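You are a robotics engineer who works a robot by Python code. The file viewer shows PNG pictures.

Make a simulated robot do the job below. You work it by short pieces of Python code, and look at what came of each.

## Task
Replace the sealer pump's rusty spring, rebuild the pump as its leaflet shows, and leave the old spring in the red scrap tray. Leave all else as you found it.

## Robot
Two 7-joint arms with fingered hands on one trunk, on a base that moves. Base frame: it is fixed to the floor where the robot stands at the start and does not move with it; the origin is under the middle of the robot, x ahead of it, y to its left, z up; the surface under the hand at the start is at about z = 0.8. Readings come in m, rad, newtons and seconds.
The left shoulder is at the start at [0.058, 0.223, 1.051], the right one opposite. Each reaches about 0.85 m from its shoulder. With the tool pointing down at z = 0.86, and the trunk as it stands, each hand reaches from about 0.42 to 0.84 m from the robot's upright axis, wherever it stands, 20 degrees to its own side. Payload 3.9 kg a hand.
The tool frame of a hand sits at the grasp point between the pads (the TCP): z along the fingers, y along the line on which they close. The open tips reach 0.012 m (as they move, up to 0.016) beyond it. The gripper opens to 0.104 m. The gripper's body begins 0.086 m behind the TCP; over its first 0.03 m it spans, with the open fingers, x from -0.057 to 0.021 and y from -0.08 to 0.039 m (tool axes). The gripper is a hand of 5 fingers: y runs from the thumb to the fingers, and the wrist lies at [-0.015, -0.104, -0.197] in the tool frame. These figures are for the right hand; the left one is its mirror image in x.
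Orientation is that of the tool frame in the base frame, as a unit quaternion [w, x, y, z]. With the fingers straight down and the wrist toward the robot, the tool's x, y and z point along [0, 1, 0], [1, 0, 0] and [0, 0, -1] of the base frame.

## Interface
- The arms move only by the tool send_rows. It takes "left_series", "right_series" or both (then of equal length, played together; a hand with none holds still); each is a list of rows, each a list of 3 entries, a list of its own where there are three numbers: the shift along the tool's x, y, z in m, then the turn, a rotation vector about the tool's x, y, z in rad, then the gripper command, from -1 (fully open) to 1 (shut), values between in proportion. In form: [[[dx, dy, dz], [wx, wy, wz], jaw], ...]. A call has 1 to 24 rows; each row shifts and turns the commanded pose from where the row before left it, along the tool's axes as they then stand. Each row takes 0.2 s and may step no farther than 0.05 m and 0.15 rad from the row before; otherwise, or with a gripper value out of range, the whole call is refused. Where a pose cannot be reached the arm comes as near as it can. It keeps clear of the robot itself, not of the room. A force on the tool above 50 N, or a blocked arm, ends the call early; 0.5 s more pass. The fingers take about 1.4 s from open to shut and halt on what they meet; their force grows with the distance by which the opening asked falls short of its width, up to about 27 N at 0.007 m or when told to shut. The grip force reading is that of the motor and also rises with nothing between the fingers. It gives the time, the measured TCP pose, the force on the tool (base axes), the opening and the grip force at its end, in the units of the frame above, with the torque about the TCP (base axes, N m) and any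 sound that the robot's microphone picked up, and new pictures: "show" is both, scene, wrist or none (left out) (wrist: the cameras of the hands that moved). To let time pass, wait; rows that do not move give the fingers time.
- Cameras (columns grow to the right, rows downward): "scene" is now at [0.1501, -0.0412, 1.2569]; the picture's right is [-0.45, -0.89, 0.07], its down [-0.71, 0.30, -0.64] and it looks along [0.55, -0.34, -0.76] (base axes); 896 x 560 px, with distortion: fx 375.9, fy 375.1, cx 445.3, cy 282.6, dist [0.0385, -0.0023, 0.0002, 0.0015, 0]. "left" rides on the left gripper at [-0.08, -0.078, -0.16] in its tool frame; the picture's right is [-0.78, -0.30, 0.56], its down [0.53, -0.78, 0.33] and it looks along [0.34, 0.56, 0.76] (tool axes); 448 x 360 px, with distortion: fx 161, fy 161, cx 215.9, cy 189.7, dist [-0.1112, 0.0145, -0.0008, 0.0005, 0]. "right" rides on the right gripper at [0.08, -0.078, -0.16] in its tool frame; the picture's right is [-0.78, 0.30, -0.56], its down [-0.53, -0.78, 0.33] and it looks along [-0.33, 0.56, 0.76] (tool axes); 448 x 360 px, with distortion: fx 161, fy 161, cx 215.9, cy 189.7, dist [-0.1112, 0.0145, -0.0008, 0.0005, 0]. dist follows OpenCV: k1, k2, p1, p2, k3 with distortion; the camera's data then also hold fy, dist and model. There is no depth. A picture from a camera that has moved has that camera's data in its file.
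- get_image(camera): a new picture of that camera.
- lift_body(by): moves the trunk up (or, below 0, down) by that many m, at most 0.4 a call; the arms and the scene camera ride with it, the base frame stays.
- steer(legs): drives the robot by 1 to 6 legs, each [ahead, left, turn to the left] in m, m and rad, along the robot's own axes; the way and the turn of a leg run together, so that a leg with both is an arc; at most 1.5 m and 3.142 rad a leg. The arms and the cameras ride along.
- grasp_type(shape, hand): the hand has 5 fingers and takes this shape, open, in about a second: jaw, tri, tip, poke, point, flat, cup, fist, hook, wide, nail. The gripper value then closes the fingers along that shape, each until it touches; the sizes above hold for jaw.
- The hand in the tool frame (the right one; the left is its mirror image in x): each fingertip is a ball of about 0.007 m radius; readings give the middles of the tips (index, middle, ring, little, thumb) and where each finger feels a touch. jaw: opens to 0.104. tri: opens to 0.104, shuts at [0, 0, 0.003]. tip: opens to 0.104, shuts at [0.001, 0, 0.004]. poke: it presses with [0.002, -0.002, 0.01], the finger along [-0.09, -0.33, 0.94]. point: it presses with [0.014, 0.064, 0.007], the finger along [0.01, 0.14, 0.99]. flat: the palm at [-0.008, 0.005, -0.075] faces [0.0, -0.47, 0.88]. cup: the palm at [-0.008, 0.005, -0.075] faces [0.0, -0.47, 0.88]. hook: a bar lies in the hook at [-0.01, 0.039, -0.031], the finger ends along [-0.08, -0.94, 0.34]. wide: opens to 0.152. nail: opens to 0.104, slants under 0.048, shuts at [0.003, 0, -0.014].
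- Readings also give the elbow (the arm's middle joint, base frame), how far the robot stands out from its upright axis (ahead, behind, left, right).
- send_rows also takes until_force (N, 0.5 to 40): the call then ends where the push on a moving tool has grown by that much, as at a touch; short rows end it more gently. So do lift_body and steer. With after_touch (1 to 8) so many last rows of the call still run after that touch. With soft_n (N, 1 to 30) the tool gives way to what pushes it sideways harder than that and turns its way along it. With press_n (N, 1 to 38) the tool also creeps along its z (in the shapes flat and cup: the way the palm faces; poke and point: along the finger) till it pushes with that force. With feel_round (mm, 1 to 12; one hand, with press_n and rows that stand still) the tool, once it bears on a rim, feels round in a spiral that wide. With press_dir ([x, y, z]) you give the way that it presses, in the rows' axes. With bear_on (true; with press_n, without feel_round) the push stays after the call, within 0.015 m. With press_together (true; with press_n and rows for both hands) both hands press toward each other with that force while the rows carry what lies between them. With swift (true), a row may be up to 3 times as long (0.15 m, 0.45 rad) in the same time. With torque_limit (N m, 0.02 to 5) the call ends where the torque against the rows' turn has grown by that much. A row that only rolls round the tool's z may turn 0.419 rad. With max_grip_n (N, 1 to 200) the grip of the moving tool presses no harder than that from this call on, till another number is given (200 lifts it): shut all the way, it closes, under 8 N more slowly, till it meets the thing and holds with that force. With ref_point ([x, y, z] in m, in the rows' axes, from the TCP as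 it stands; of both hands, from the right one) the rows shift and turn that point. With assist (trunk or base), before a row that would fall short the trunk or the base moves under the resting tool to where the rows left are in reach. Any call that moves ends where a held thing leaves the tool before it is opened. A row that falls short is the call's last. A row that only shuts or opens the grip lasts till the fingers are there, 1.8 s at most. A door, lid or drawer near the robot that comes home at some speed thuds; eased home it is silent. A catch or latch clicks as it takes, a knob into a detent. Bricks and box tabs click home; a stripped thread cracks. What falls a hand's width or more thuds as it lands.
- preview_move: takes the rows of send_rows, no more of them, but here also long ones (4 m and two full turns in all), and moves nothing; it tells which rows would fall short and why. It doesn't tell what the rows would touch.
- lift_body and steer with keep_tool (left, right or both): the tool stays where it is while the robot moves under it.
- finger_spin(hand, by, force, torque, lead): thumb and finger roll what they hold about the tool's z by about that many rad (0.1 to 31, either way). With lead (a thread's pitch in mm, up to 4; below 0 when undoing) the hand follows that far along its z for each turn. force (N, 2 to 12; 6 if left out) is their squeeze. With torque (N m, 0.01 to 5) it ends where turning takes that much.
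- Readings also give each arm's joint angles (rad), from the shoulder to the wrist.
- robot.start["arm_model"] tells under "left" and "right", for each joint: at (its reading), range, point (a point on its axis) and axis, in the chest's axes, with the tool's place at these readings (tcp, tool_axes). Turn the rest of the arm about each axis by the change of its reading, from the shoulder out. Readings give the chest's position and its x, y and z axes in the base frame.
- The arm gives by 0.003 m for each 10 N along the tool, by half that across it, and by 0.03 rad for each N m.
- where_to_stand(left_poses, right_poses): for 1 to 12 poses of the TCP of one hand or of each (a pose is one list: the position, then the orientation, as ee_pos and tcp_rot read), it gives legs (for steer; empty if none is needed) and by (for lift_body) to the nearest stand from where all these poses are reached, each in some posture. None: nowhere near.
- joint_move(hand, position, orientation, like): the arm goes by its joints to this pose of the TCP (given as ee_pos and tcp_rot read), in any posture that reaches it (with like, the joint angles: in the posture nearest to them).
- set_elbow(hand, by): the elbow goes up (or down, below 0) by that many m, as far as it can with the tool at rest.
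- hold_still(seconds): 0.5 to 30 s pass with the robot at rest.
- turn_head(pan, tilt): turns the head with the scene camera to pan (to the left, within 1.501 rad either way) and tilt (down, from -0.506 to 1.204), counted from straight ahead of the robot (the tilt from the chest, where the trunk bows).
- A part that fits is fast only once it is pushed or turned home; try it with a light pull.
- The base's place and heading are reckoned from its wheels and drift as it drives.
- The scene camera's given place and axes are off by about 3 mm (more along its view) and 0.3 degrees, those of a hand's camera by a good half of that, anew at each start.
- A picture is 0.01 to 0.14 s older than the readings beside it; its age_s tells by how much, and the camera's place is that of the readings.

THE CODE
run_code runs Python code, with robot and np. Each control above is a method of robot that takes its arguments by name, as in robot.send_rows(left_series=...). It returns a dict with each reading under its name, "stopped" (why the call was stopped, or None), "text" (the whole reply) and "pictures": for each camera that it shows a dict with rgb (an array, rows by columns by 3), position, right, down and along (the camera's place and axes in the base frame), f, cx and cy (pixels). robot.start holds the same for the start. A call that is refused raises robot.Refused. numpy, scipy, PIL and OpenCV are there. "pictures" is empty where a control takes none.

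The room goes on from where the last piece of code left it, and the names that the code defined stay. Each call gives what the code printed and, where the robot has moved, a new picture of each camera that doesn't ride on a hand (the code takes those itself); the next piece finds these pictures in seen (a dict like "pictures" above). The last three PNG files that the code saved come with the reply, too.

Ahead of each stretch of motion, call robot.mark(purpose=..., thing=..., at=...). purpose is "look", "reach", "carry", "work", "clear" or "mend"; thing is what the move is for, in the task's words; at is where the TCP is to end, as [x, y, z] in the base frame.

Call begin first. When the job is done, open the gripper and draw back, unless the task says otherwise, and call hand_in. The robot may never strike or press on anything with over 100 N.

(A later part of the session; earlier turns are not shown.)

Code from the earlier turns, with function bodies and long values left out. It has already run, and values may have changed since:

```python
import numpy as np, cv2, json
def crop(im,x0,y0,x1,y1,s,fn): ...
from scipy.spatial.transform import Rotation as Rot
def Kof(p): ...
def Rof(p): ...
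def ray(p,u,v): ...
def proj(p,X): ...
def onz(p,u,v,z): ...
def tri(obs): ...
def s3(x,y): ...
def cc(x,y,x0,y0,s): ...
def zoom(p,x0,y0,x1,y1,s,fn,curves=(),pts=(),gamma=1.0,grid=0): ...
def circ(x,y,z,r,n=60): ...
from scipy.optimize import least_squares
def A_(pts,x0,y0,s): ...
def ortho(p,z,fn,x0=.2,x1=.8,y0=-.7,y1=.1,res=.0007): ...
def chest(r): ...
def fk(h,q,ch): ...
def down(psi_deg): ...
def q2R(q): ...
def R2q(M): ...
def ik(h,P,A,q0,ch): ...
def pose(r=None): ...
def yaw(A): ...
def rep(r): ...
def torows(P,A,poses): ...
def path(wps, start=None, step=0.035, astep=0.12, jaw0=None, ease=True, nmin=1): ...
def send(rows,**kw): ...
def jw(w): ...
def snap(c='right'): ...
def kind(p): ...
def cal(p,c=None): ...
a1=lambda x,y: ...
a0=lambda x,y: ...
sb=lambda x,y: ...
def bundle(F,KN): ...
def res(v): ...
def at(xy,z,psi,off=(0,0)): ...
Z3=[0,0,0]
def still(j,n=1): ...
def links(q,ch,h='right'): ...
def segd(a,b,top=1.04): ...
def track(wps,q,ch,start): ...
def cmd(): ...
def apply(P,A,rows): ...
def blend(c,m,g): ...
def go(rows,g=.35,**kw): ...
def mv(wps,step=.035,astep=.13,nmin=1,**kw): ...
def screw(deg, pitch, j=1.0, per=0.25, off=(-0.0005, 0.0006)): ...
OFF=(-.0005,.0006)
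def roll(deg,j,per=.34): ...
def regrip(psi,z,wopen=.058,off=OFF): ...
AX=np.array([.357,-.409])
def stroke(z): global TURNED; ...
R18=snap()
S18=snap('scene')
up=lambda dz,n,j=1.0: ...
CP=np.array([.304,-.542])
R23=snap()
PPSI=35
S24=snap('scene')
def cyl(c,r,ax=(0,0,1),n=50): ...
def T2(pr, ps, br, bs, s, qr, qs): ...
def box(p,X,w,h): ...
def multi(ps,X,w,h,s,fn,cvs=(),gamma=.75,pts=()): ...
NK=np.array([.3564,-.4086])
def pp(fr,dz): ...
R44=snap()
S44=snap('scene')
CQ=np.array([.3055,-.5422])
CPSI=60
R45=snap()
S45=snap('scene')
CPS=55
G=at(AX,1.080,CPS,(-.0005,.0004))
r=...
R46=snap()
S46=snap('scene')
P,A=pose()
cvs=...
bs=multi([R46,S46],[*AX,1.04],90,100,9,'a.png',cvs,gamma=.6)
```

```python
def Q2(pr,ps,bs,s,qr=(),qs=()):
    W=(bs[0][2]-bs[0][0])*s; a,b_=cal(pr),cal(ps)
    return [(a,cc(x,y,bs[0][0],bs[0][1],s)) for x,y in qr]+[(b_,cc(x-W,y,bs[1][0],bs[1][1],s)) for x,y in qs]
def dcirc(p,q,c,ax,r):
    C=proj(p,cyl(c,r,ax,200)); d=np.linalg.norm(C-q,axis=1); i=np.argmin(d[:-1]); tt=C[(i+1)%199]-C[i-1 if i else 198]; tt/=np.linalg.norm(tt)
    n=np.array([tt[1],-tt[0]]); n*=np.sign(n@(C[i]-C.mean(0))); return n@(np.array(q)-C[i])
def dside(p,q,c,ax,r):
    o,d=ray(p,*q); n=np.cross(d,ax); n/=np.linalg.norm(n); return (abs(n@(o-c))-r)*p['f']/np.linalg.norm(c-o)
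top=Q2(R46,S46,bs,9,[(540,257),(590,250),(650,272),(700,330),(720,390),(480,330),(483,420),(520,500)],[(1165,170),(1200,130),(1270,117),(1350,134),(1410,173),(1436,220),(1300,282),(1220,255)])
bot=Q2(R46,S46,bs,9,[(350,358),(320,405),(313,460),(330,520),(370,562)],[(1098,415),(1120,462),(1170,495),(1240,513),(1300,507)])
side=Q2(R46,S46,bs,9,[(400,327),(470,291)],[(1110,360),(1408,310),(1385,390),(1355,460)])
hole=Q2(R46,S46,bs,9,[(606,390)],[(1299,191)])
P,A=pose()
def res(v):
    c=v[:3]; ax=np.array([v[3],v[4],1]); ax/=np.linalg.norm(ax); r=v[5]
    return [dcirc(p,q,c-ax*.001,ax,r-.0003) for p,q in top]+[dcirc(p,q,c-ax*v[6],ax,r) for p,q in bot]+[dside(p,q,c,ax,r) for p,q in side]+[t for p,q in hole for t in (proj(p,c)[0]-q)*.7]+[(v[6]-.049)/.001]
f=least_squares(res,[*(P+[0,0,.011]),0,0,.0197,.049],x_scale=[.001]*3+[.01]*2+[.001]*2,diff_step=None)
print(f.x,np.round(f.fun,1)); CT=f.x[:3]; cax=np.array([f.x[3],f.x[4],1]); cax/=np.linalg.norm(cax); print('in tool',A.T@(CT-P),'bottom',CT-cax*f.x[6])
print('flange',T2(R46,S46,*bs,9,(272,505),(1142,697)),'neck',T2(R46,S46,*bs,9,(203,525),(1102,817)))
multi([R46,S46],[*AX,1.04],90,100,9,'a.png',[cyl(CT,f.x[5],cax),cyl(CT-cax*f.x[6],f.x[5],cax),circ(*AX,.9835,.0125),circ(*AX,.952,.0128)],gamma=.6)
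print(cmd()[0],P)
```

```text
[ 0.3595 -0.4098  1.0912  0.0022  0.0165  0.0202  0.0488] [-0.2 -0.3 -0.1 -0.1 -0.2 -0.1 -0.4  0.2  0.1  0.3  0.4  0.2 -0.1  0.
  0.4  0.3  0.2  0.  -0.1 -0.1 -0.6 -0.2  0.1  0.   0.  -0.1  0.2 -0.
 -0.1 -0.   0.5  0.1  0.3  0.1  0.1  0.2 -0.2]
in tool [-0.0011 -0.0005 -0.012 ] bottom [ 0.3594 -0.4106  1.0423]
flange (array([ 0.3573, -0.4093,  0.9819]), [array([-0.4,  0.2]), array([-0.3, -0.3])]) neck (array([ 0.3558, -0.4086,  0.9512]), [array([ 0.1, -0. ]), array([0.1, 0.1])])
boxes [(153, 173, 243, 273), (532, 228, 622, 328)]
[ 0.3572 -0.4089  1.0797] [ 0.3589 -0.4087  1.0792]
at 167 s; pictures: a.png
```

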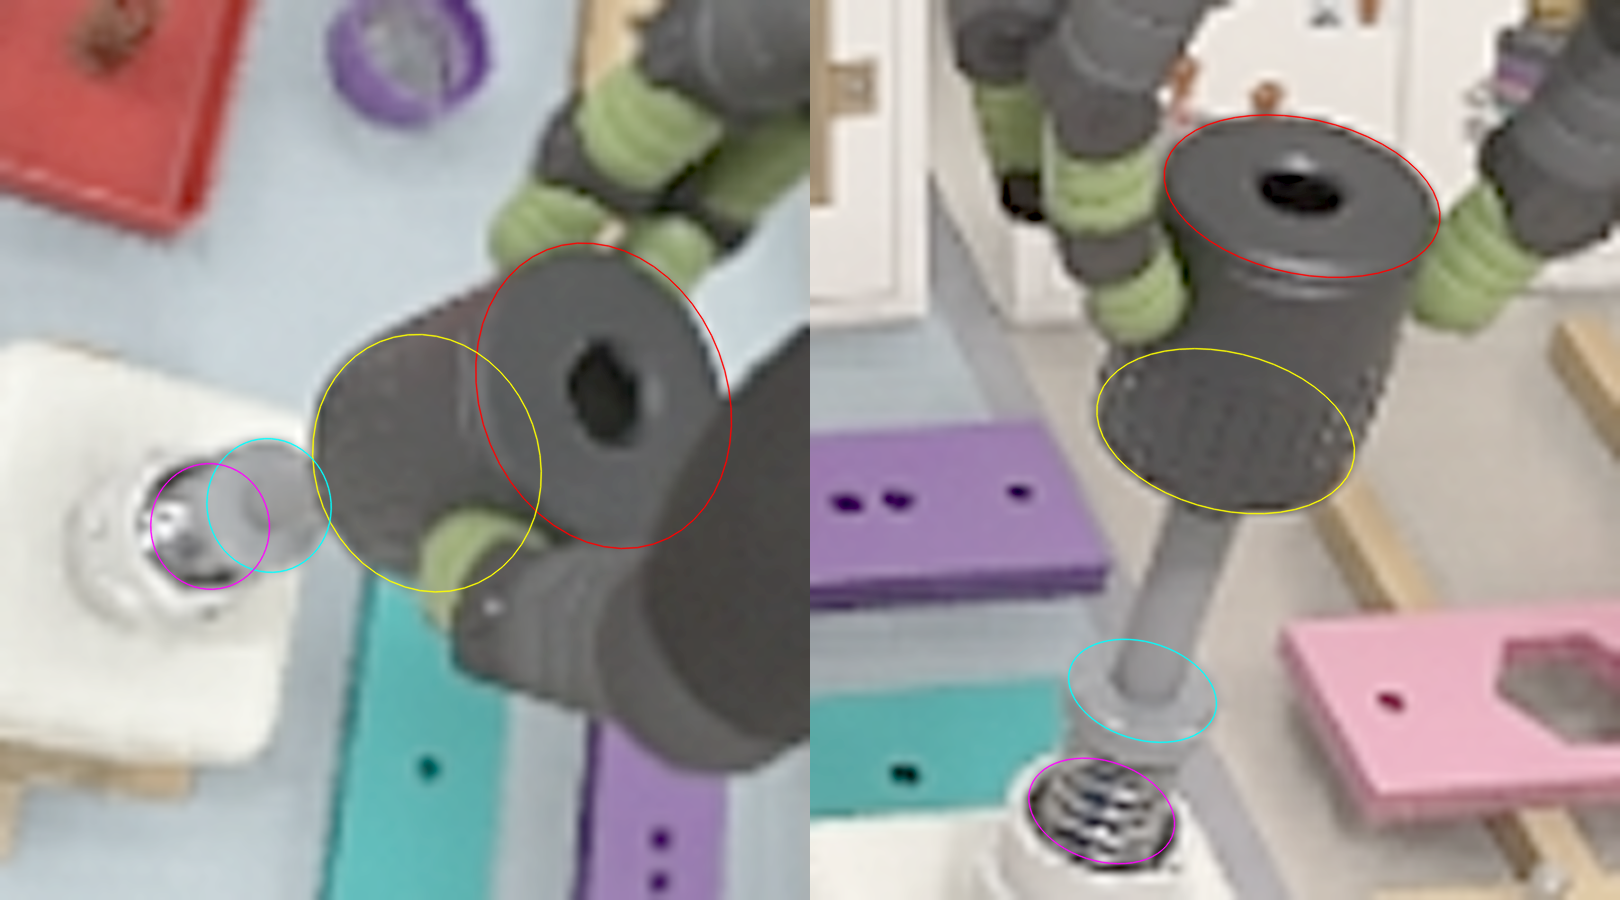

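```python
P,A=cmd()
w=np.cross(cax,[0,0,1])*.6; Qr=Rot.from_rotvec(w).as_matrix(); sh=np.array([-.0018,.0007,0])
ps=[(P+sh*min(1,(i+1)/2)+[0,0,-dz],Rot.from_rotvec(w*min(1,(i+1)/2)).as_matrix()@A,1.0) for i,dz in enumerate([.004,.012,.022,.032,.041,.048,.052])]
r=go(torows(P,A,ps),g=.2,until_force=3)
R47=snap();S47=snap('scene')
P,A=pose()
cvs=[circ(*AX,P[2]+.012,.0202),circ(*AX,P[2]+.012,.0065),circ(*AX,P[2]-.037,.0202),circ(*AX,.952,.0128)]
bs=multi([R47,S47],[*AX,1.0],90,90,9,'a.png',cvs,gamma=.6)
multi([R47,S47],[*AX,1.0],90,90,9,'b.png',gamma=.6)
```

```text
t 169.1 stop None P [ 0.3569 -0.408   1.0277] yaw 55.0 z [ 0.0005  0.0082 -1.    ] F [0.5, 1.0, 0.2] T [0.03, 0.0, -0.02] w 0.0327 g 14.1
    right_touch: [[0.0071, 0.0189, 0.0041], [-0.0082, 0.0195, 0.0038], -, -, [-0.0003, -0.0203, 0.003]]
    right joints allow a turn about the tool's z of: [2.094, -2.618]
    meas-cmd mm [ 1.5  0.2 -0. ] mrad [-1.9  0.2 -0.3]
boxes [(157, 176, 247, 266), (526, 252, 616, 342)]
boxes [(157, 176, 247, 266), (526, 252, 616, 342)]
at 169 s; pictures: scene, a.png, b.png
```

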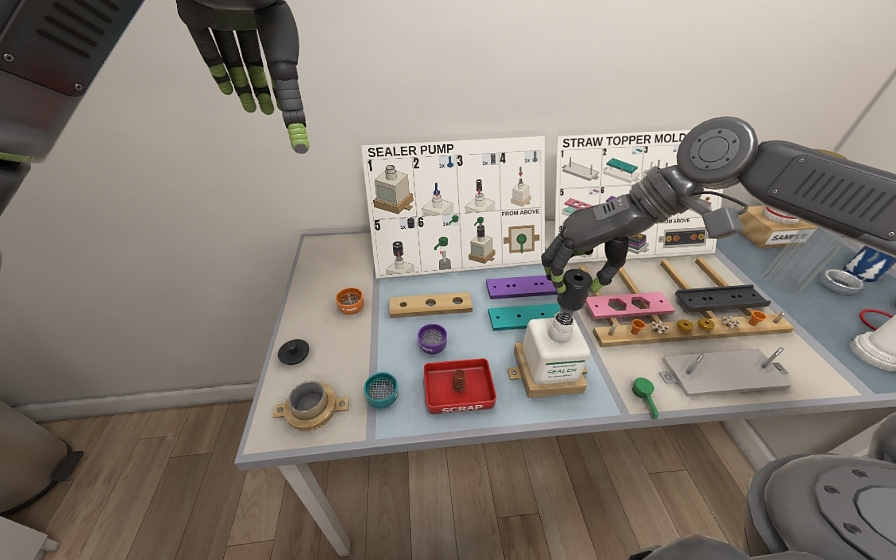

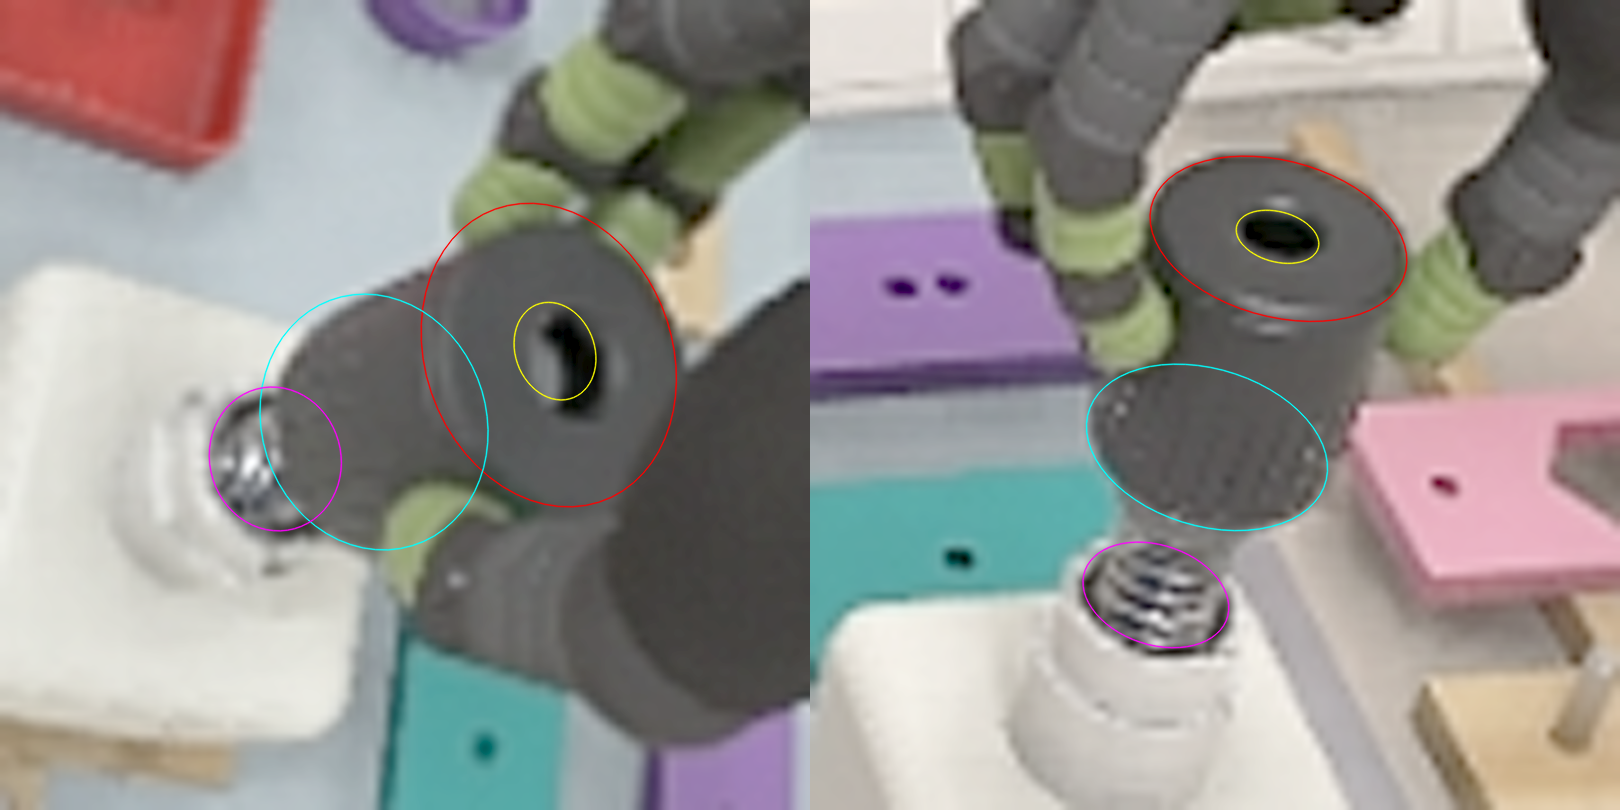

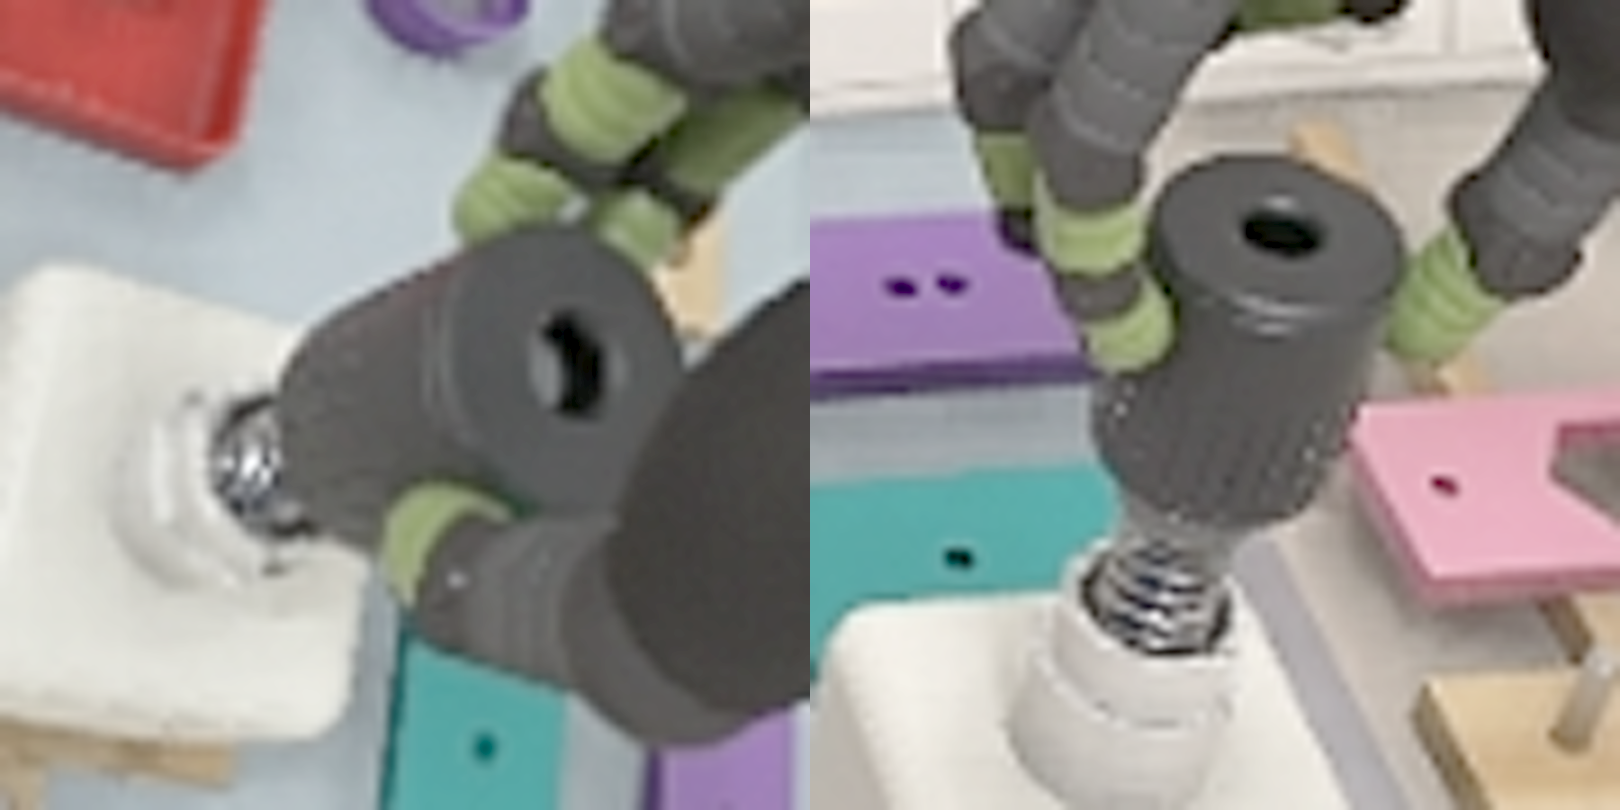

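```python
h=T2(R47,S47,*bs,9,(569,364),(1282,230)); n=T2(R47,S47,*bs,9,(275,466),(1156,600)); print(h,n,sep='\n')
Rc=cal(R47)
multi([R47],[*AX,1.035],24,24,36,'a.png',[circ(*AX,1.0303,.0055),circ(*h[0],.0068)],gamma=.6)
multi([R47],[*AX,1.035],24,24,36,'b.png',gamma=.6)
print(T2(R44,S44,(158, 190, 228, 260), (536, 263, 606, 333),11,(514,353),(1211,231)),T2(R44,S44,(158, 190, 228, 260), (536, 263, 606, 333),11,(250,444),(1080,619)))
```

```text
(array([ 0.3583, -0.4111,  1.0396]), [array([-0.3,  0.1]), array([-0.1, -0.2])])
(array([ 0.3575, -0.4102,  0.9494]), [array([-0.1,  0. ]), array([-0.1, -0.1])])
boxes [(204, 203, 228, 227)]
boxes [(204, 203, 228, 227)]
(array([ 0.3576, -0.4095,  1.0295]), [array([-0.5,  0.4]), array([-0.3, -0.5])]) (array([ 0.3559, -0.4086,  0.9513]), [array([ 0., -0.]), array([0., 0.])])
at 169 s; pictures: a.png, b.png
```

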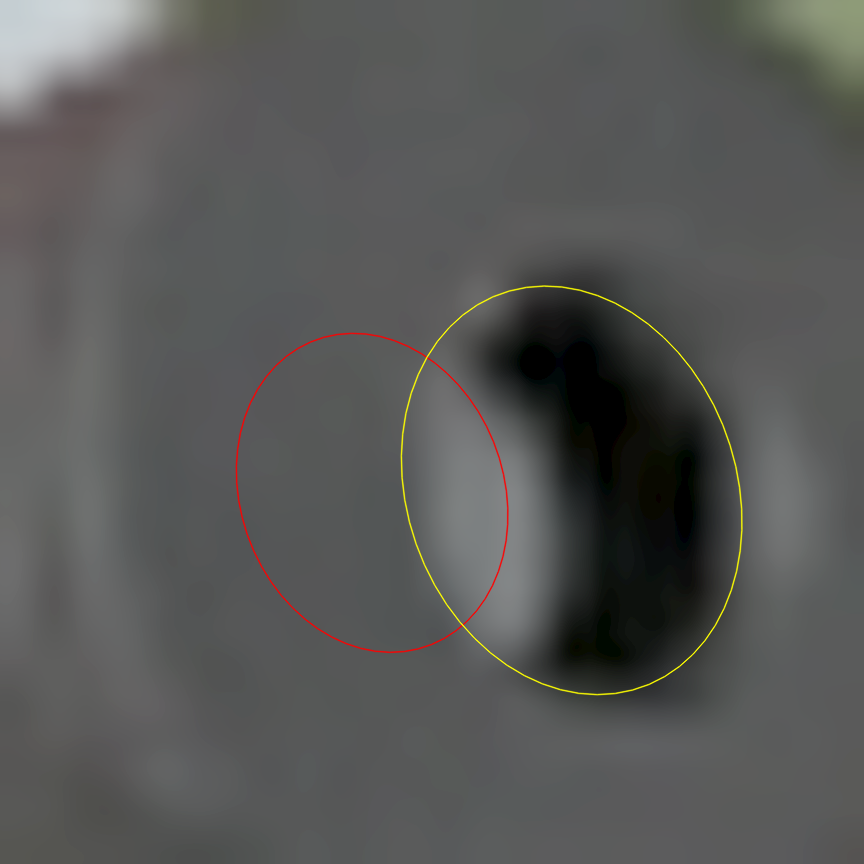

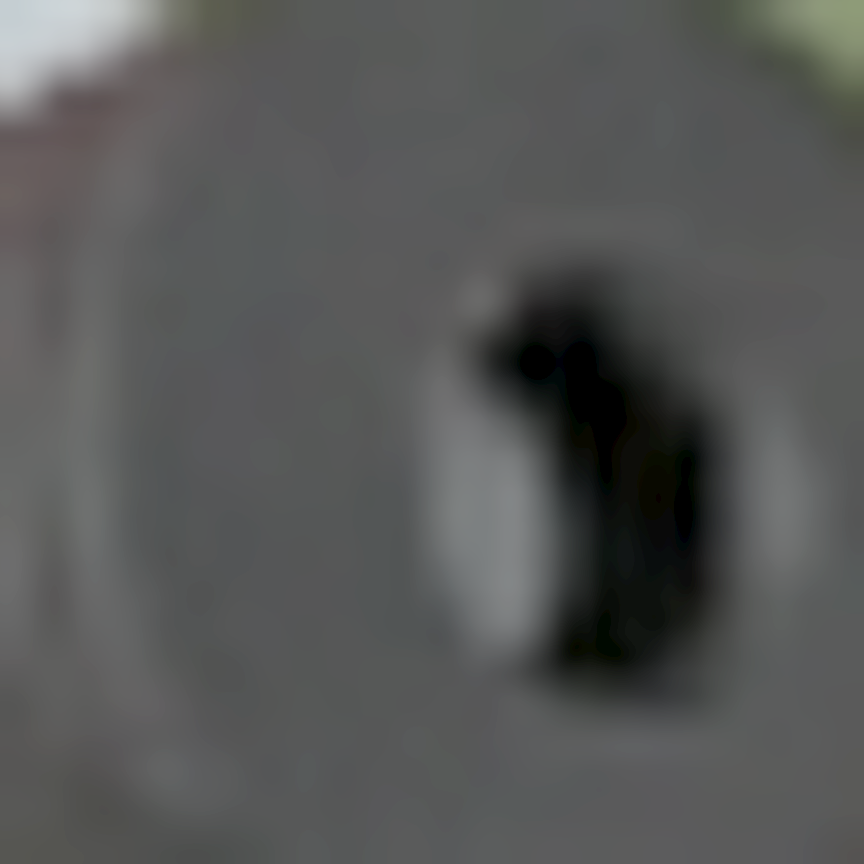

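```python
sx=onz(Rc,*cc(430,533,204,203,36),1.0303); hx=onz(Rc,*cc(578,488,204,203,36),1.0396); print(sx,hx,sx-hx)
sh=np.r_[np.clip((sx-hx)[:2]*.7,-.001,.001),0]
P,A=cmd()
ps=[(P+sh+[0,0,-dz],A,1.0) for dz in np.arange(.002,.0141,.002)]
r=go(torows(P,A,ps),g=.2,until_force=2.0)
R48=snap();S48=snap('scene')
bs=multi([R48,S48],[*AX,1.0],90,90,9,'a.png',[circ(*AX,1.0303,.0055)],gamma=.6)
```

```text
[ 0.3589 -0.4107  1.0303] [ 0.3585 -0.4111  1.0396] [ 0.0005  0.0004 -0.0093]
t 170.8 stop None P [ 0.3556 -0.4081  1.0147] yaw 55.0 z [-0.0014  0.0088 -1.    ] F [-0.7, -0.8, -0.2] T [0.01, -0.02, -0.01] w 0.0331 g 13.7
    right_touch: [[0.0074, 0.0184, 0.0046], [-0.0082, 0.0195, 0.004], -, -, [-0.0009, -0.0203, 0.0033]]
    right joints allow a turn about the tool's z of: [2.094, -2.618]
    meas-cmd mm [-0.5 -0.2  1. ] mrad [-0.9  2.  -0.2]
boxes [(162, 174, 252, 264), (526, 252, 616, 342)]
at 171 s; pictures: scene, a.png
```

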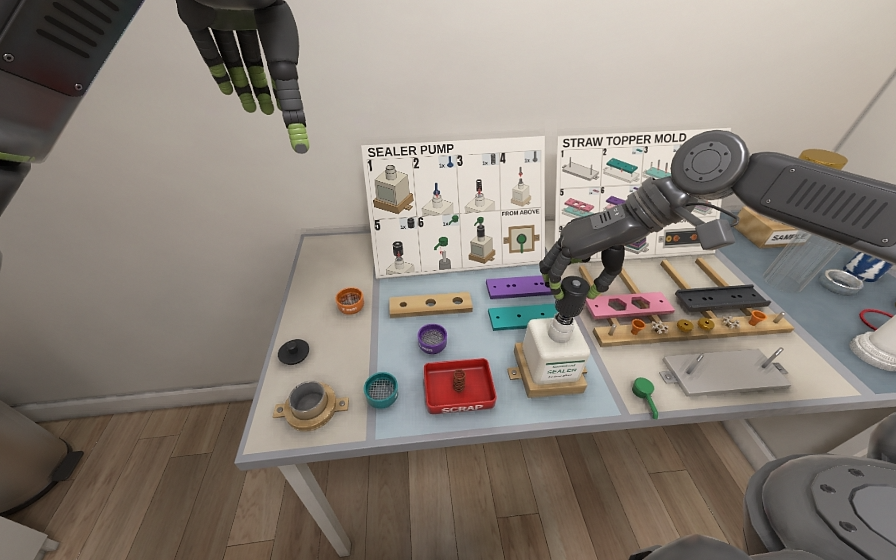

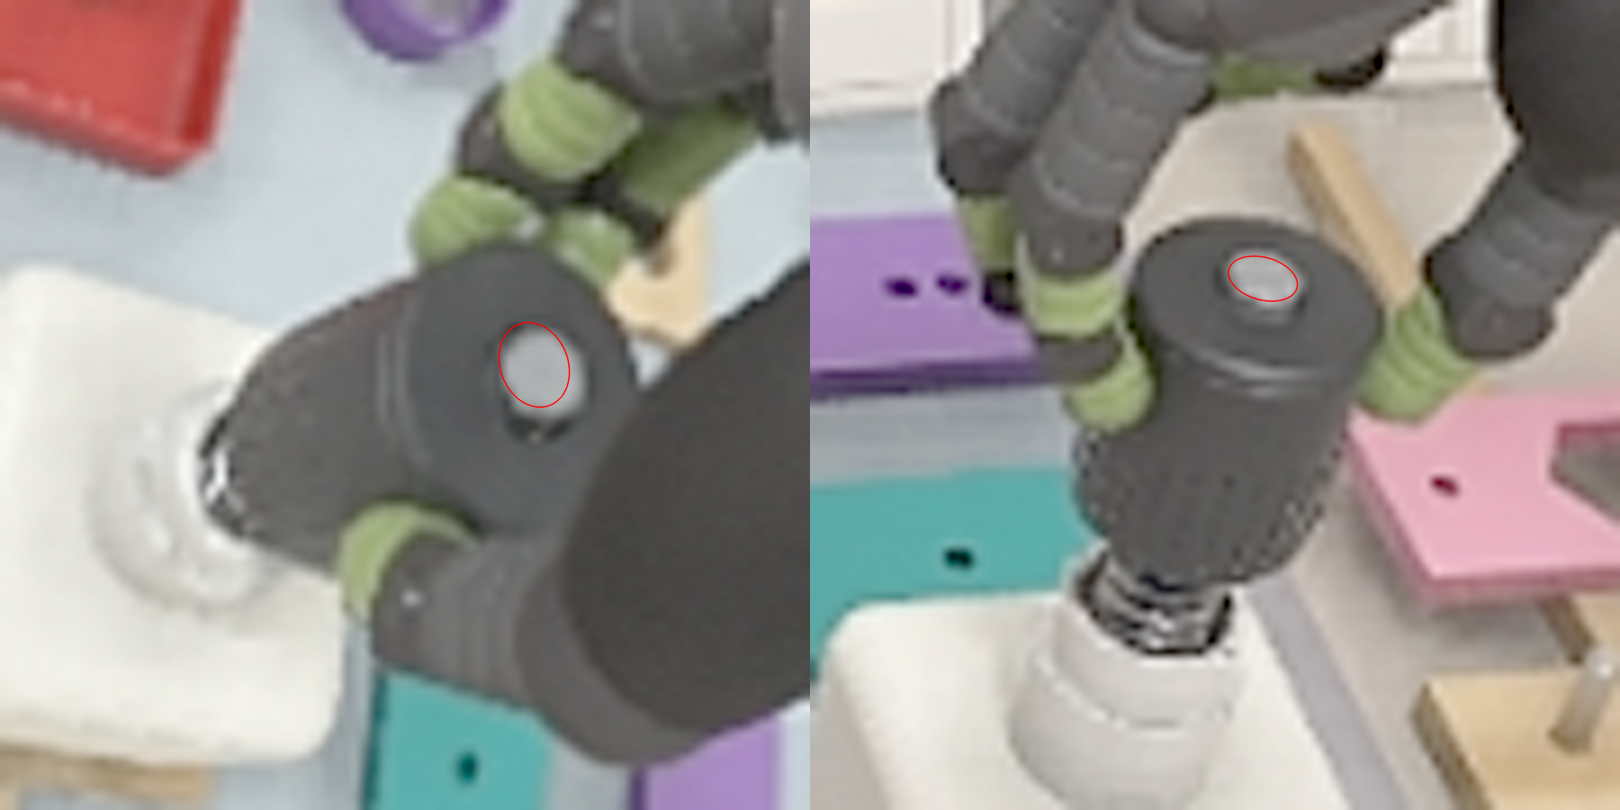

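```python
P,A=cmd()
ps=[(P+[0,0,-dz],A,1.0) for dz in list(np.arange(.005,.0201,.005))+list(np.arange(.022,.0361,.002))]
r=go(torows(P,A,ps),g=.2,until_force=3.0)
R49=snap();S49=snap('scene')
cvs=[circ(*AX,.9977,.0202),circ(*AX,.9487,.0202),circ(*AX,1.0303,.0055)]
bs=multi([R49,S49],[*AX,.98],90,90,9,'a.png',cvs,gamma=.6)
multi([R18,S18],[*AX,.98],90,90,9,'b.png',cvs,gamma=.6)
```

```text
t 173.2 stop stopped in row 10 (right hand): the force on the tool changed by as much as was asked; the commanded pose now lies on the row's line, as far along as the tool got P [ 0.3558 -0.4067  0.9865] yaw 55.0 z [-0.0001  0.0063 -1.    ] F [0.1, -0.3, 1.3] T [-0.03, 0.04, -0.01] w 0.0327 g 17.4
    right_touch: [[0.0059, 0.0183, 0.004], [-0.0083, 0.0192, 0.004], -, -, [-0.0001, -0.0205, 0.0031]]
    right joints allow a turn about the tool's z of: [2.269, -2.618]
    stopped in row 10 (right hand): the force on the tool changed by as much as was asked; the commanded pose now lies on the row's line, as far along as the tool got
boxes [(166, 176, 256, 266), (523, 261, 613, 351)]
boxes [(166, 174, 256, 264), (522, 263, 612, 353)]
at 173 s; pictures: scene, a.png, b.png
```

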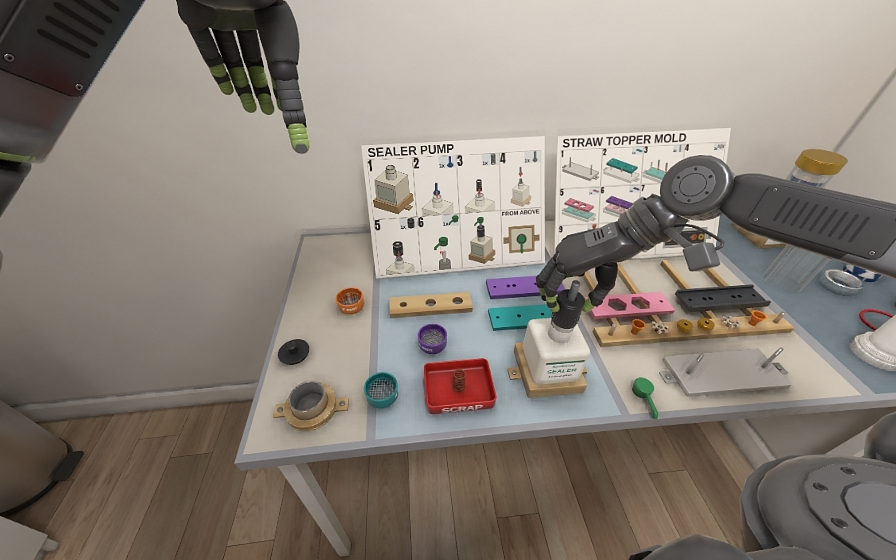

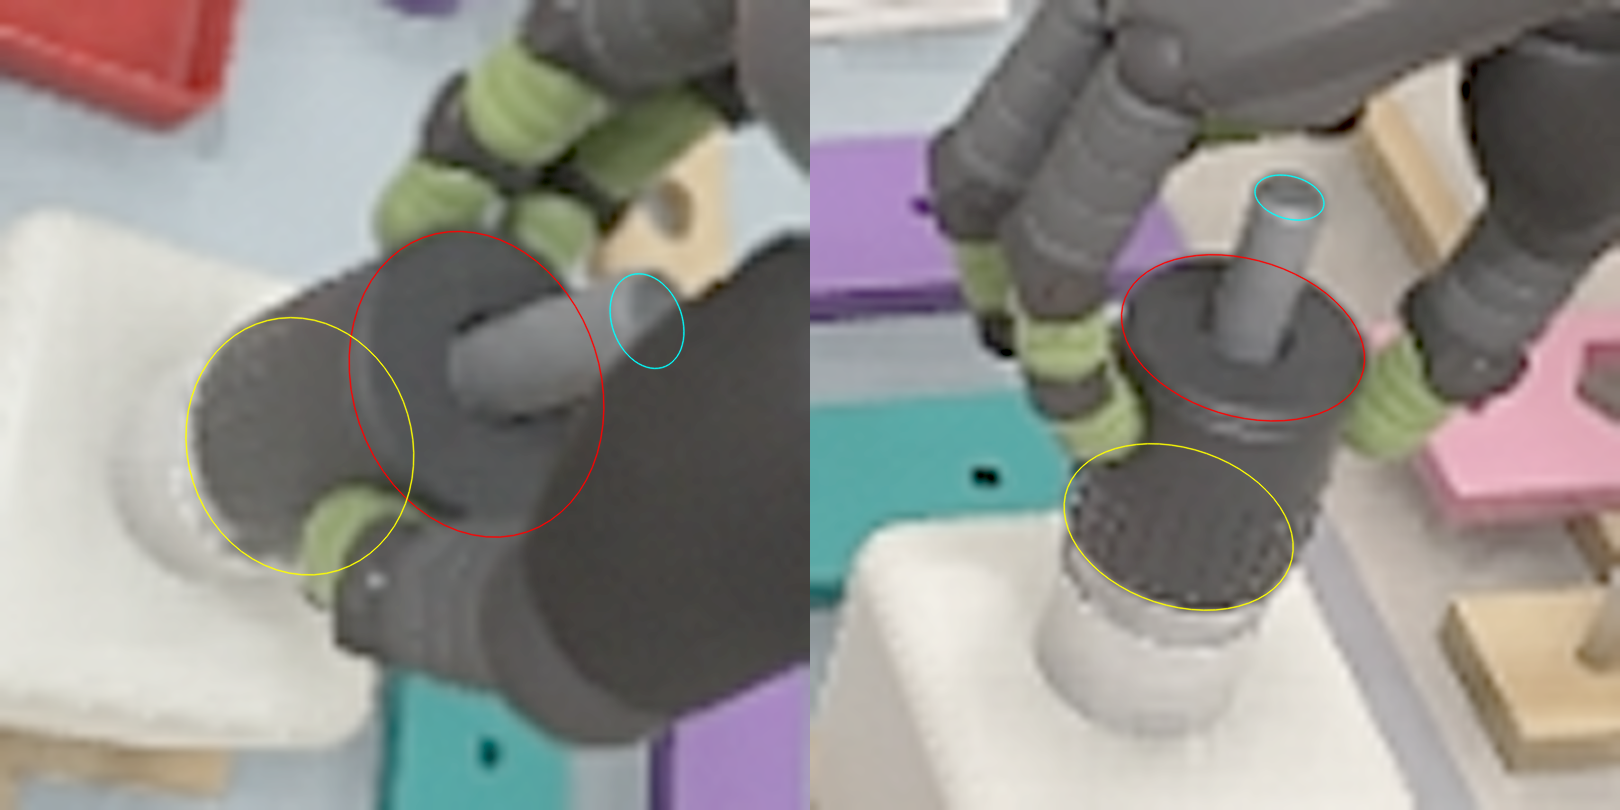

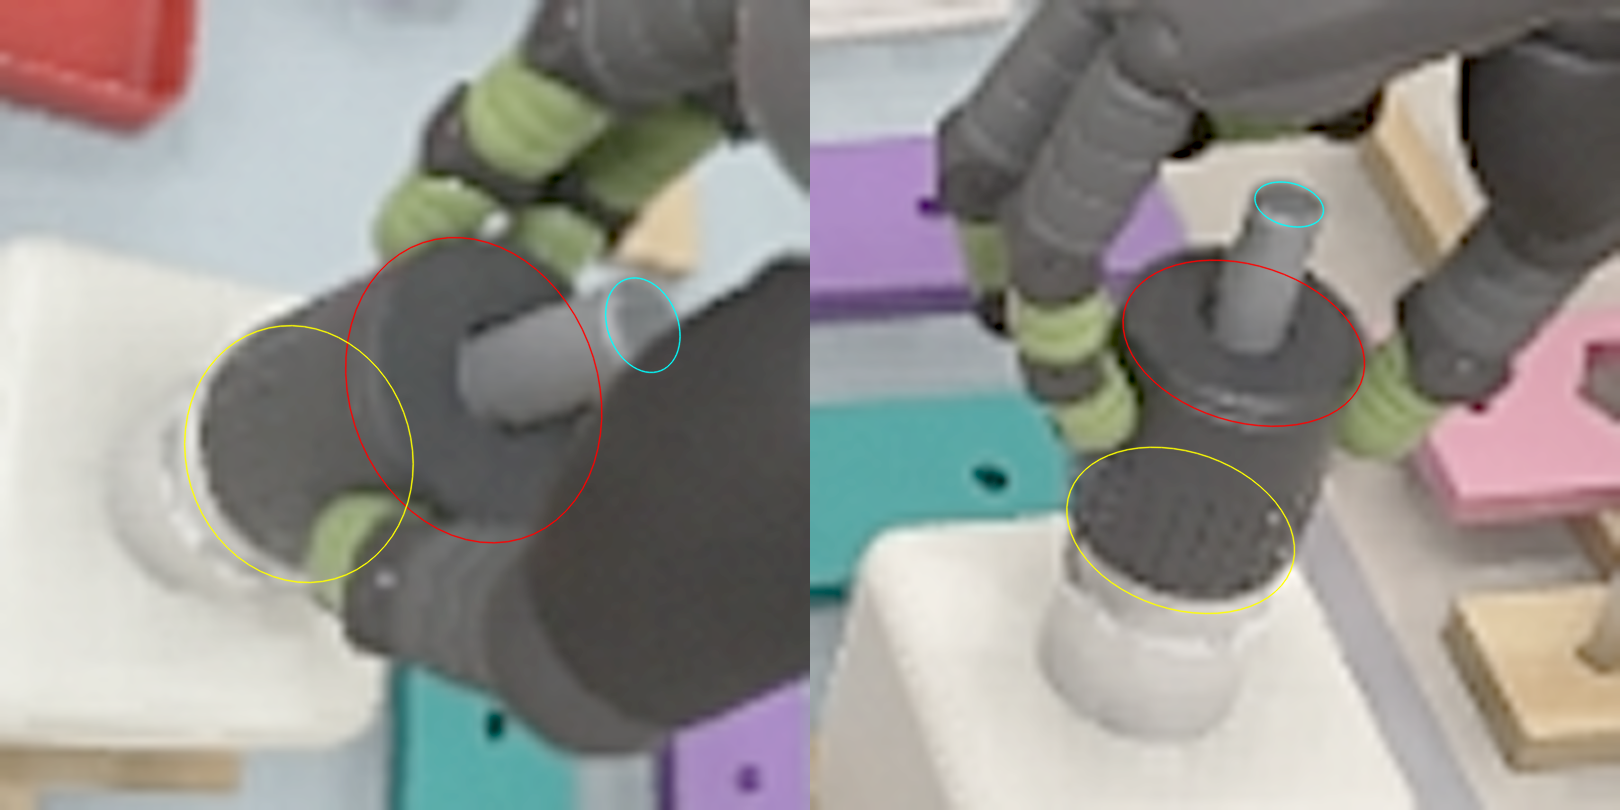

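```python
def wscrew(deg,pitch,off,pre=0,per=.25,j=1.0):
    P,A=cmd(); c=P+A@[off[0],off[1],0]; n=max(1,int(np.ceil(abs(np.radians(deg))/per))); ps=[]
    for i in range(1,n+1):
        a=np.radians(deg)*i/n; Q=Rot.from_rotvec([0,0,a]).as_matrix()
        ps.append((c+Q@(P-c)+[0,0,pitch*a/2/np.pi+pre*min(1,i/2)],Q@A,j))
    return torows(P,A,ps)
robot.mark(purpose='work',thing='pump collar',at=[*AX,.977])
ON=0
r=go(wscrew(-55,.003,(-.0008,0),pre=-.0012,per=.14),g=0,torque_limit=.35); ON+=55
if not r['stopped']:
    r=go(wscrew(-55,.003,(-.0008,0),per=.14),g=0,torque_limit=.35); ON+=55
R50=snap()
multi([R49,R50],[*AX,.98],90,90,9,'a.png',cvs,gamma=.6)
```

```text
t 175.1 stop None P [ 0.3578 -0.4075  0.9859] yaw -0.2 z [ 0.0057  0.0141 -0.9999] F [2.0, 3.3, 1.8] T [0.0, 0.04, 0.06] w 0.0318 g 19.8
    right_touch: [[0.0059, 0.0176, 0.0043], [-0.0081, 0.0185, 0.0044], -, -, [-0.0011, -0.0211, 0.003]]
    right joints allow a turn about the tool's z of: [2.269, -3.491]
    meas-cmd mm [ 1.3 -0.5  1.1] mrad [ 9.7  0.9 -2.5]
t 176.8 stop None P [ 0.3594 -0.4085  0.9855] yaw -55.2 z [ 0.0132 -0.0021 -0.9999] F [3.3, 3.4, 2.1] T [0.0, -0.02, 0.05] w 0.0317 g 19.7
    right_touch: [[0.0061, 0.0182, 0.0042], [-0.0087, 0.0189, 0.0041], -, -, [-0.0004, -0.0203, 0.0033]]
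    right joints allow a turn about the tool's z of: [0.349, -4.538]
    meas-cmd mm [ 2.2 -1.2  1.1] mrad [ 0.7 -5.8 -3.1]
boxes [(166, 176, 256, 266), (168, 174, 258, 264)]
at 177 s; pictures: scene, a.png
```

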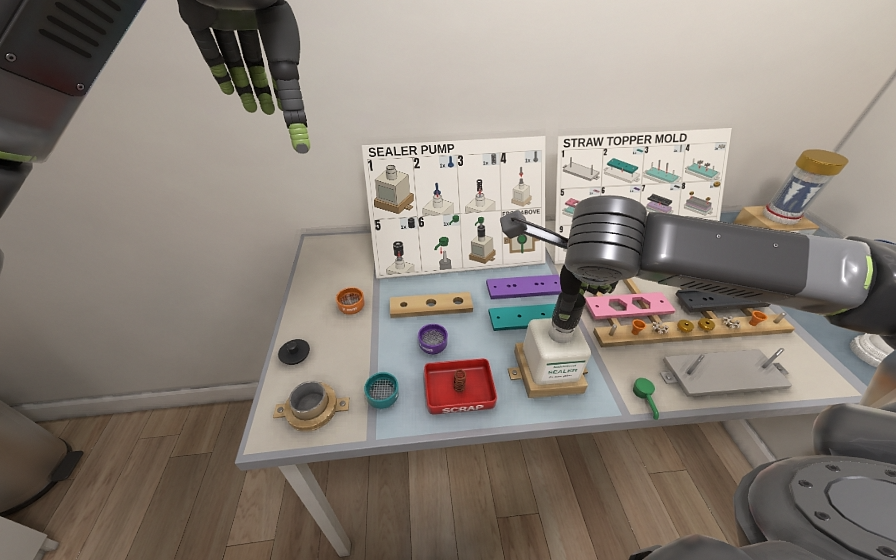

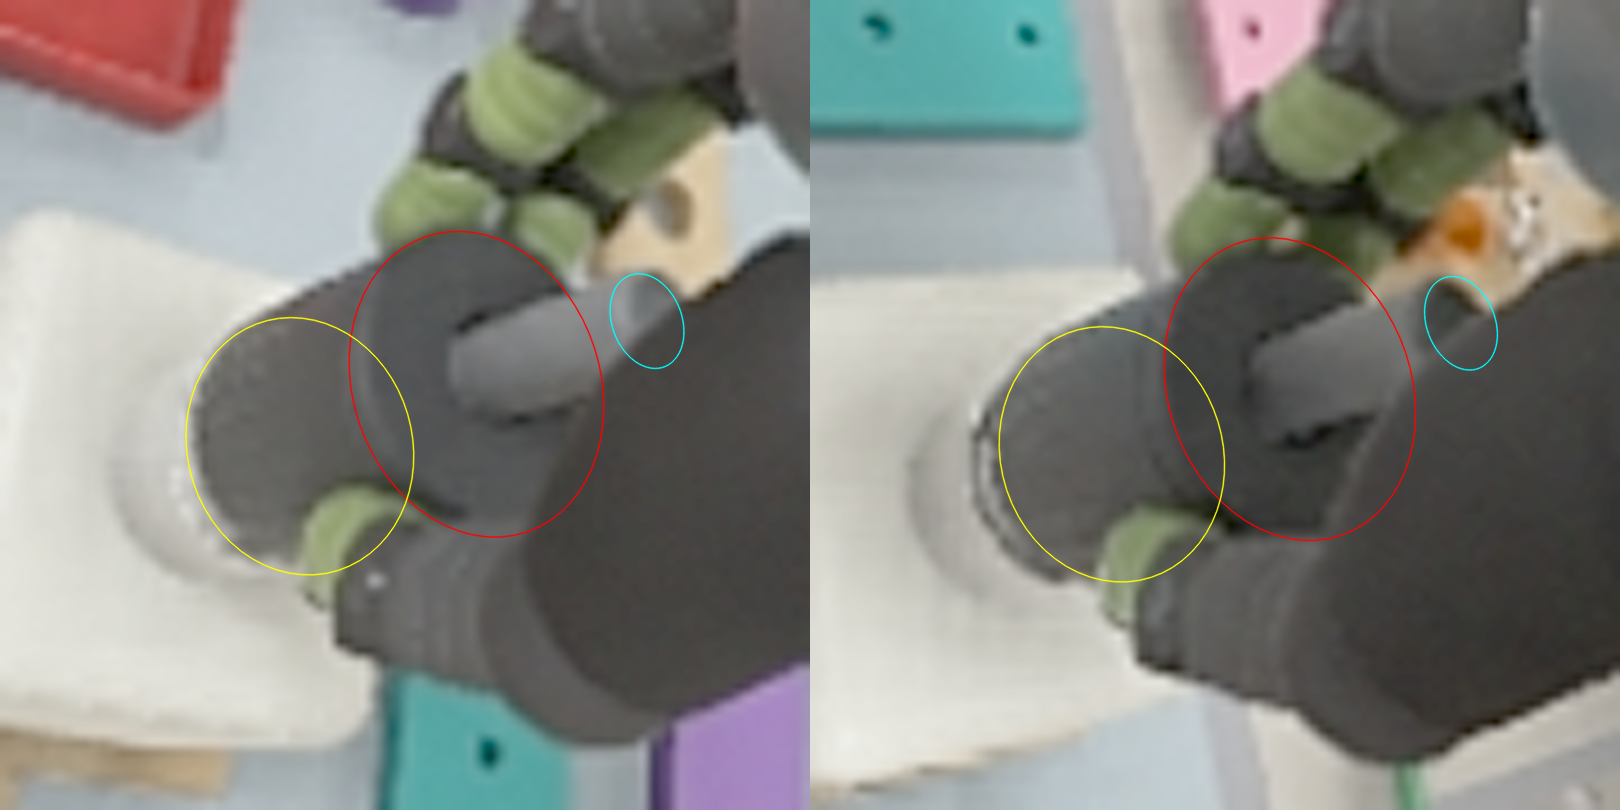

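```python
def on_stroke(z,deg=210,per=.25,lim=.3):
    global ON
    r=regrip(155,z); r=go(still(1.0),g=0,max_grip_n=25)
    r=go(wscrew(-deg,.003,OFF,pre=-.0004,per=per),g=0,torque_limit=lim); ON+=155-yaw(pose()[1]); print('ON',ON)
    return r
r=on_stroke(.985)
Ra=snap()
if not r['stopped']: r=on_stroke(.9833)
R51=snap();S51=snap('scene')
multi([Ra,R51],[*AX,.98],90,90,9,'a.png',[circ(*AX,.9887,.0202),circ(*AX,.9397,.0202),circ(*AX,1.0303,.0055)],gamma=.6)
```

```text
t 182.1 stop None P [ 0.3578 -0.409   0.9838] yaw 154.8 z [ 0.004   0.0049 -1.    ] F [0.2, 0.7, 0.4] T [0.0, 0.0, -0.02] w 0.0537 g 0.0
    right joints allow a turn about the tool's z of: [4.887, -0.873]
    meas-cmd mm [ 0.5  0.7 -1.2] mrad [ 4.9 -4.  -2.8]
t 183.9 stop None P [ 0.3574 -0.4088  0.9834] yaw 154.8 z [ 0.0051  0.0032 -1.    ] F [0.1, -0.7, 0.2] T [-0.06, -0.02, 0.06] w 0.0308 g 24.7
    right_mean force: [-0.08, -0.05, 0.2]
    right_touch: [[0.0068, 0.0188, 0.0036], [-0.0075, 0.0191, 0.0039], -, -, [0.0006, -0.0185, 0.0032]]
    right joints allow a turn about the tool's z of: [4.887, -0.873]
    meas-cmd mm [-0.   0.7 -1.3] mrad [ 2.  -4.1 -2.1]
t 187.4 stop None P [ 0.357  -0.4073  0.9837] yaw -55.1 z [ 0.0012 -0.0038 -1.    ] F [2.1, 2.0, 0.1] T [0.01, 0.02, 0.02] w 0.0289 g 25.2
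    right_touch: [[0.0075, 0.0192, 0.0041], [-0.0074, 0.0189, 0.0039], -, -, [0.0002, -0.0198, 0.0034]]
    right joints allow a turn about the tool's z of: [1.222, -4.538]
    meas-cmd mm [-0.2  0.7  1.1] mrad [-3.3 -2.7 -0.8]
ON 320.0867525782488
t 191.6 stop None P [ 0.3556 -0.4094  0.9837] yaw 154.7 z [-0.0038  0.0023 -1.    ] F [0.1, -0.3, 0.4] T [-0.01, -0.04, 0.02] w 0.0526 g 0.1
    right joints allow a turn about the tool's z of: [4.887, -0.873]
    meas-cmd mm [-1.7  0.3  0.4] mrad [ 2.3  3.8 -5.6]
t 193.4 stop None P [ 0.3558 -0.4093  0.9839] yaw 154.7 z [-0.0055  0.0012 -1.    ] F [-2.0, 0.5, -1.0] T [-0.04, 0.0, 0.04] w 0.0316 g 20.2
    right_mean force: [-0.56, 0.29, 0.01]
    right_touch: [[0.0071, 0.0183, 0.0031], [-0.0073, 0.0196, 0.0039], -, -, [0.0003, -0.02, 0.0027]]
    right joints allow a turn about the tool's z of: [4.887, -0.873]
    meas-cmd mm [-1.1  0.3  0.5] mrad [ 0.7  4.6 -4.2]
t 196.9 stop None P [ 0.3574 -0.4084  0.9827] yaw -55.3 z [ 0.0082  0.0005 -1.    ] F [3.6, 3.9, -0.2] T [0.07, -0.03, 0.07] w 0.0295 g 24.5
    right_touch: [[0.0069, 0.0181, 0.0039], [-0.0071, 0.0191, 0.0039], -, -, [0.0011, -0.02, 0.0027]]
    right joints allow a turn about the tool's z of: [1.222, -4.538]
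    meas-cmd mm [ 0.8 -0.3  1.5] mrad [ 1.5 -7.7 -4.5]
ON 530.4274002692431
boxes [(167, 172, 257, 262), (167, 173, 257, 263)]
at 197 s; pictures: scene, a.png
```

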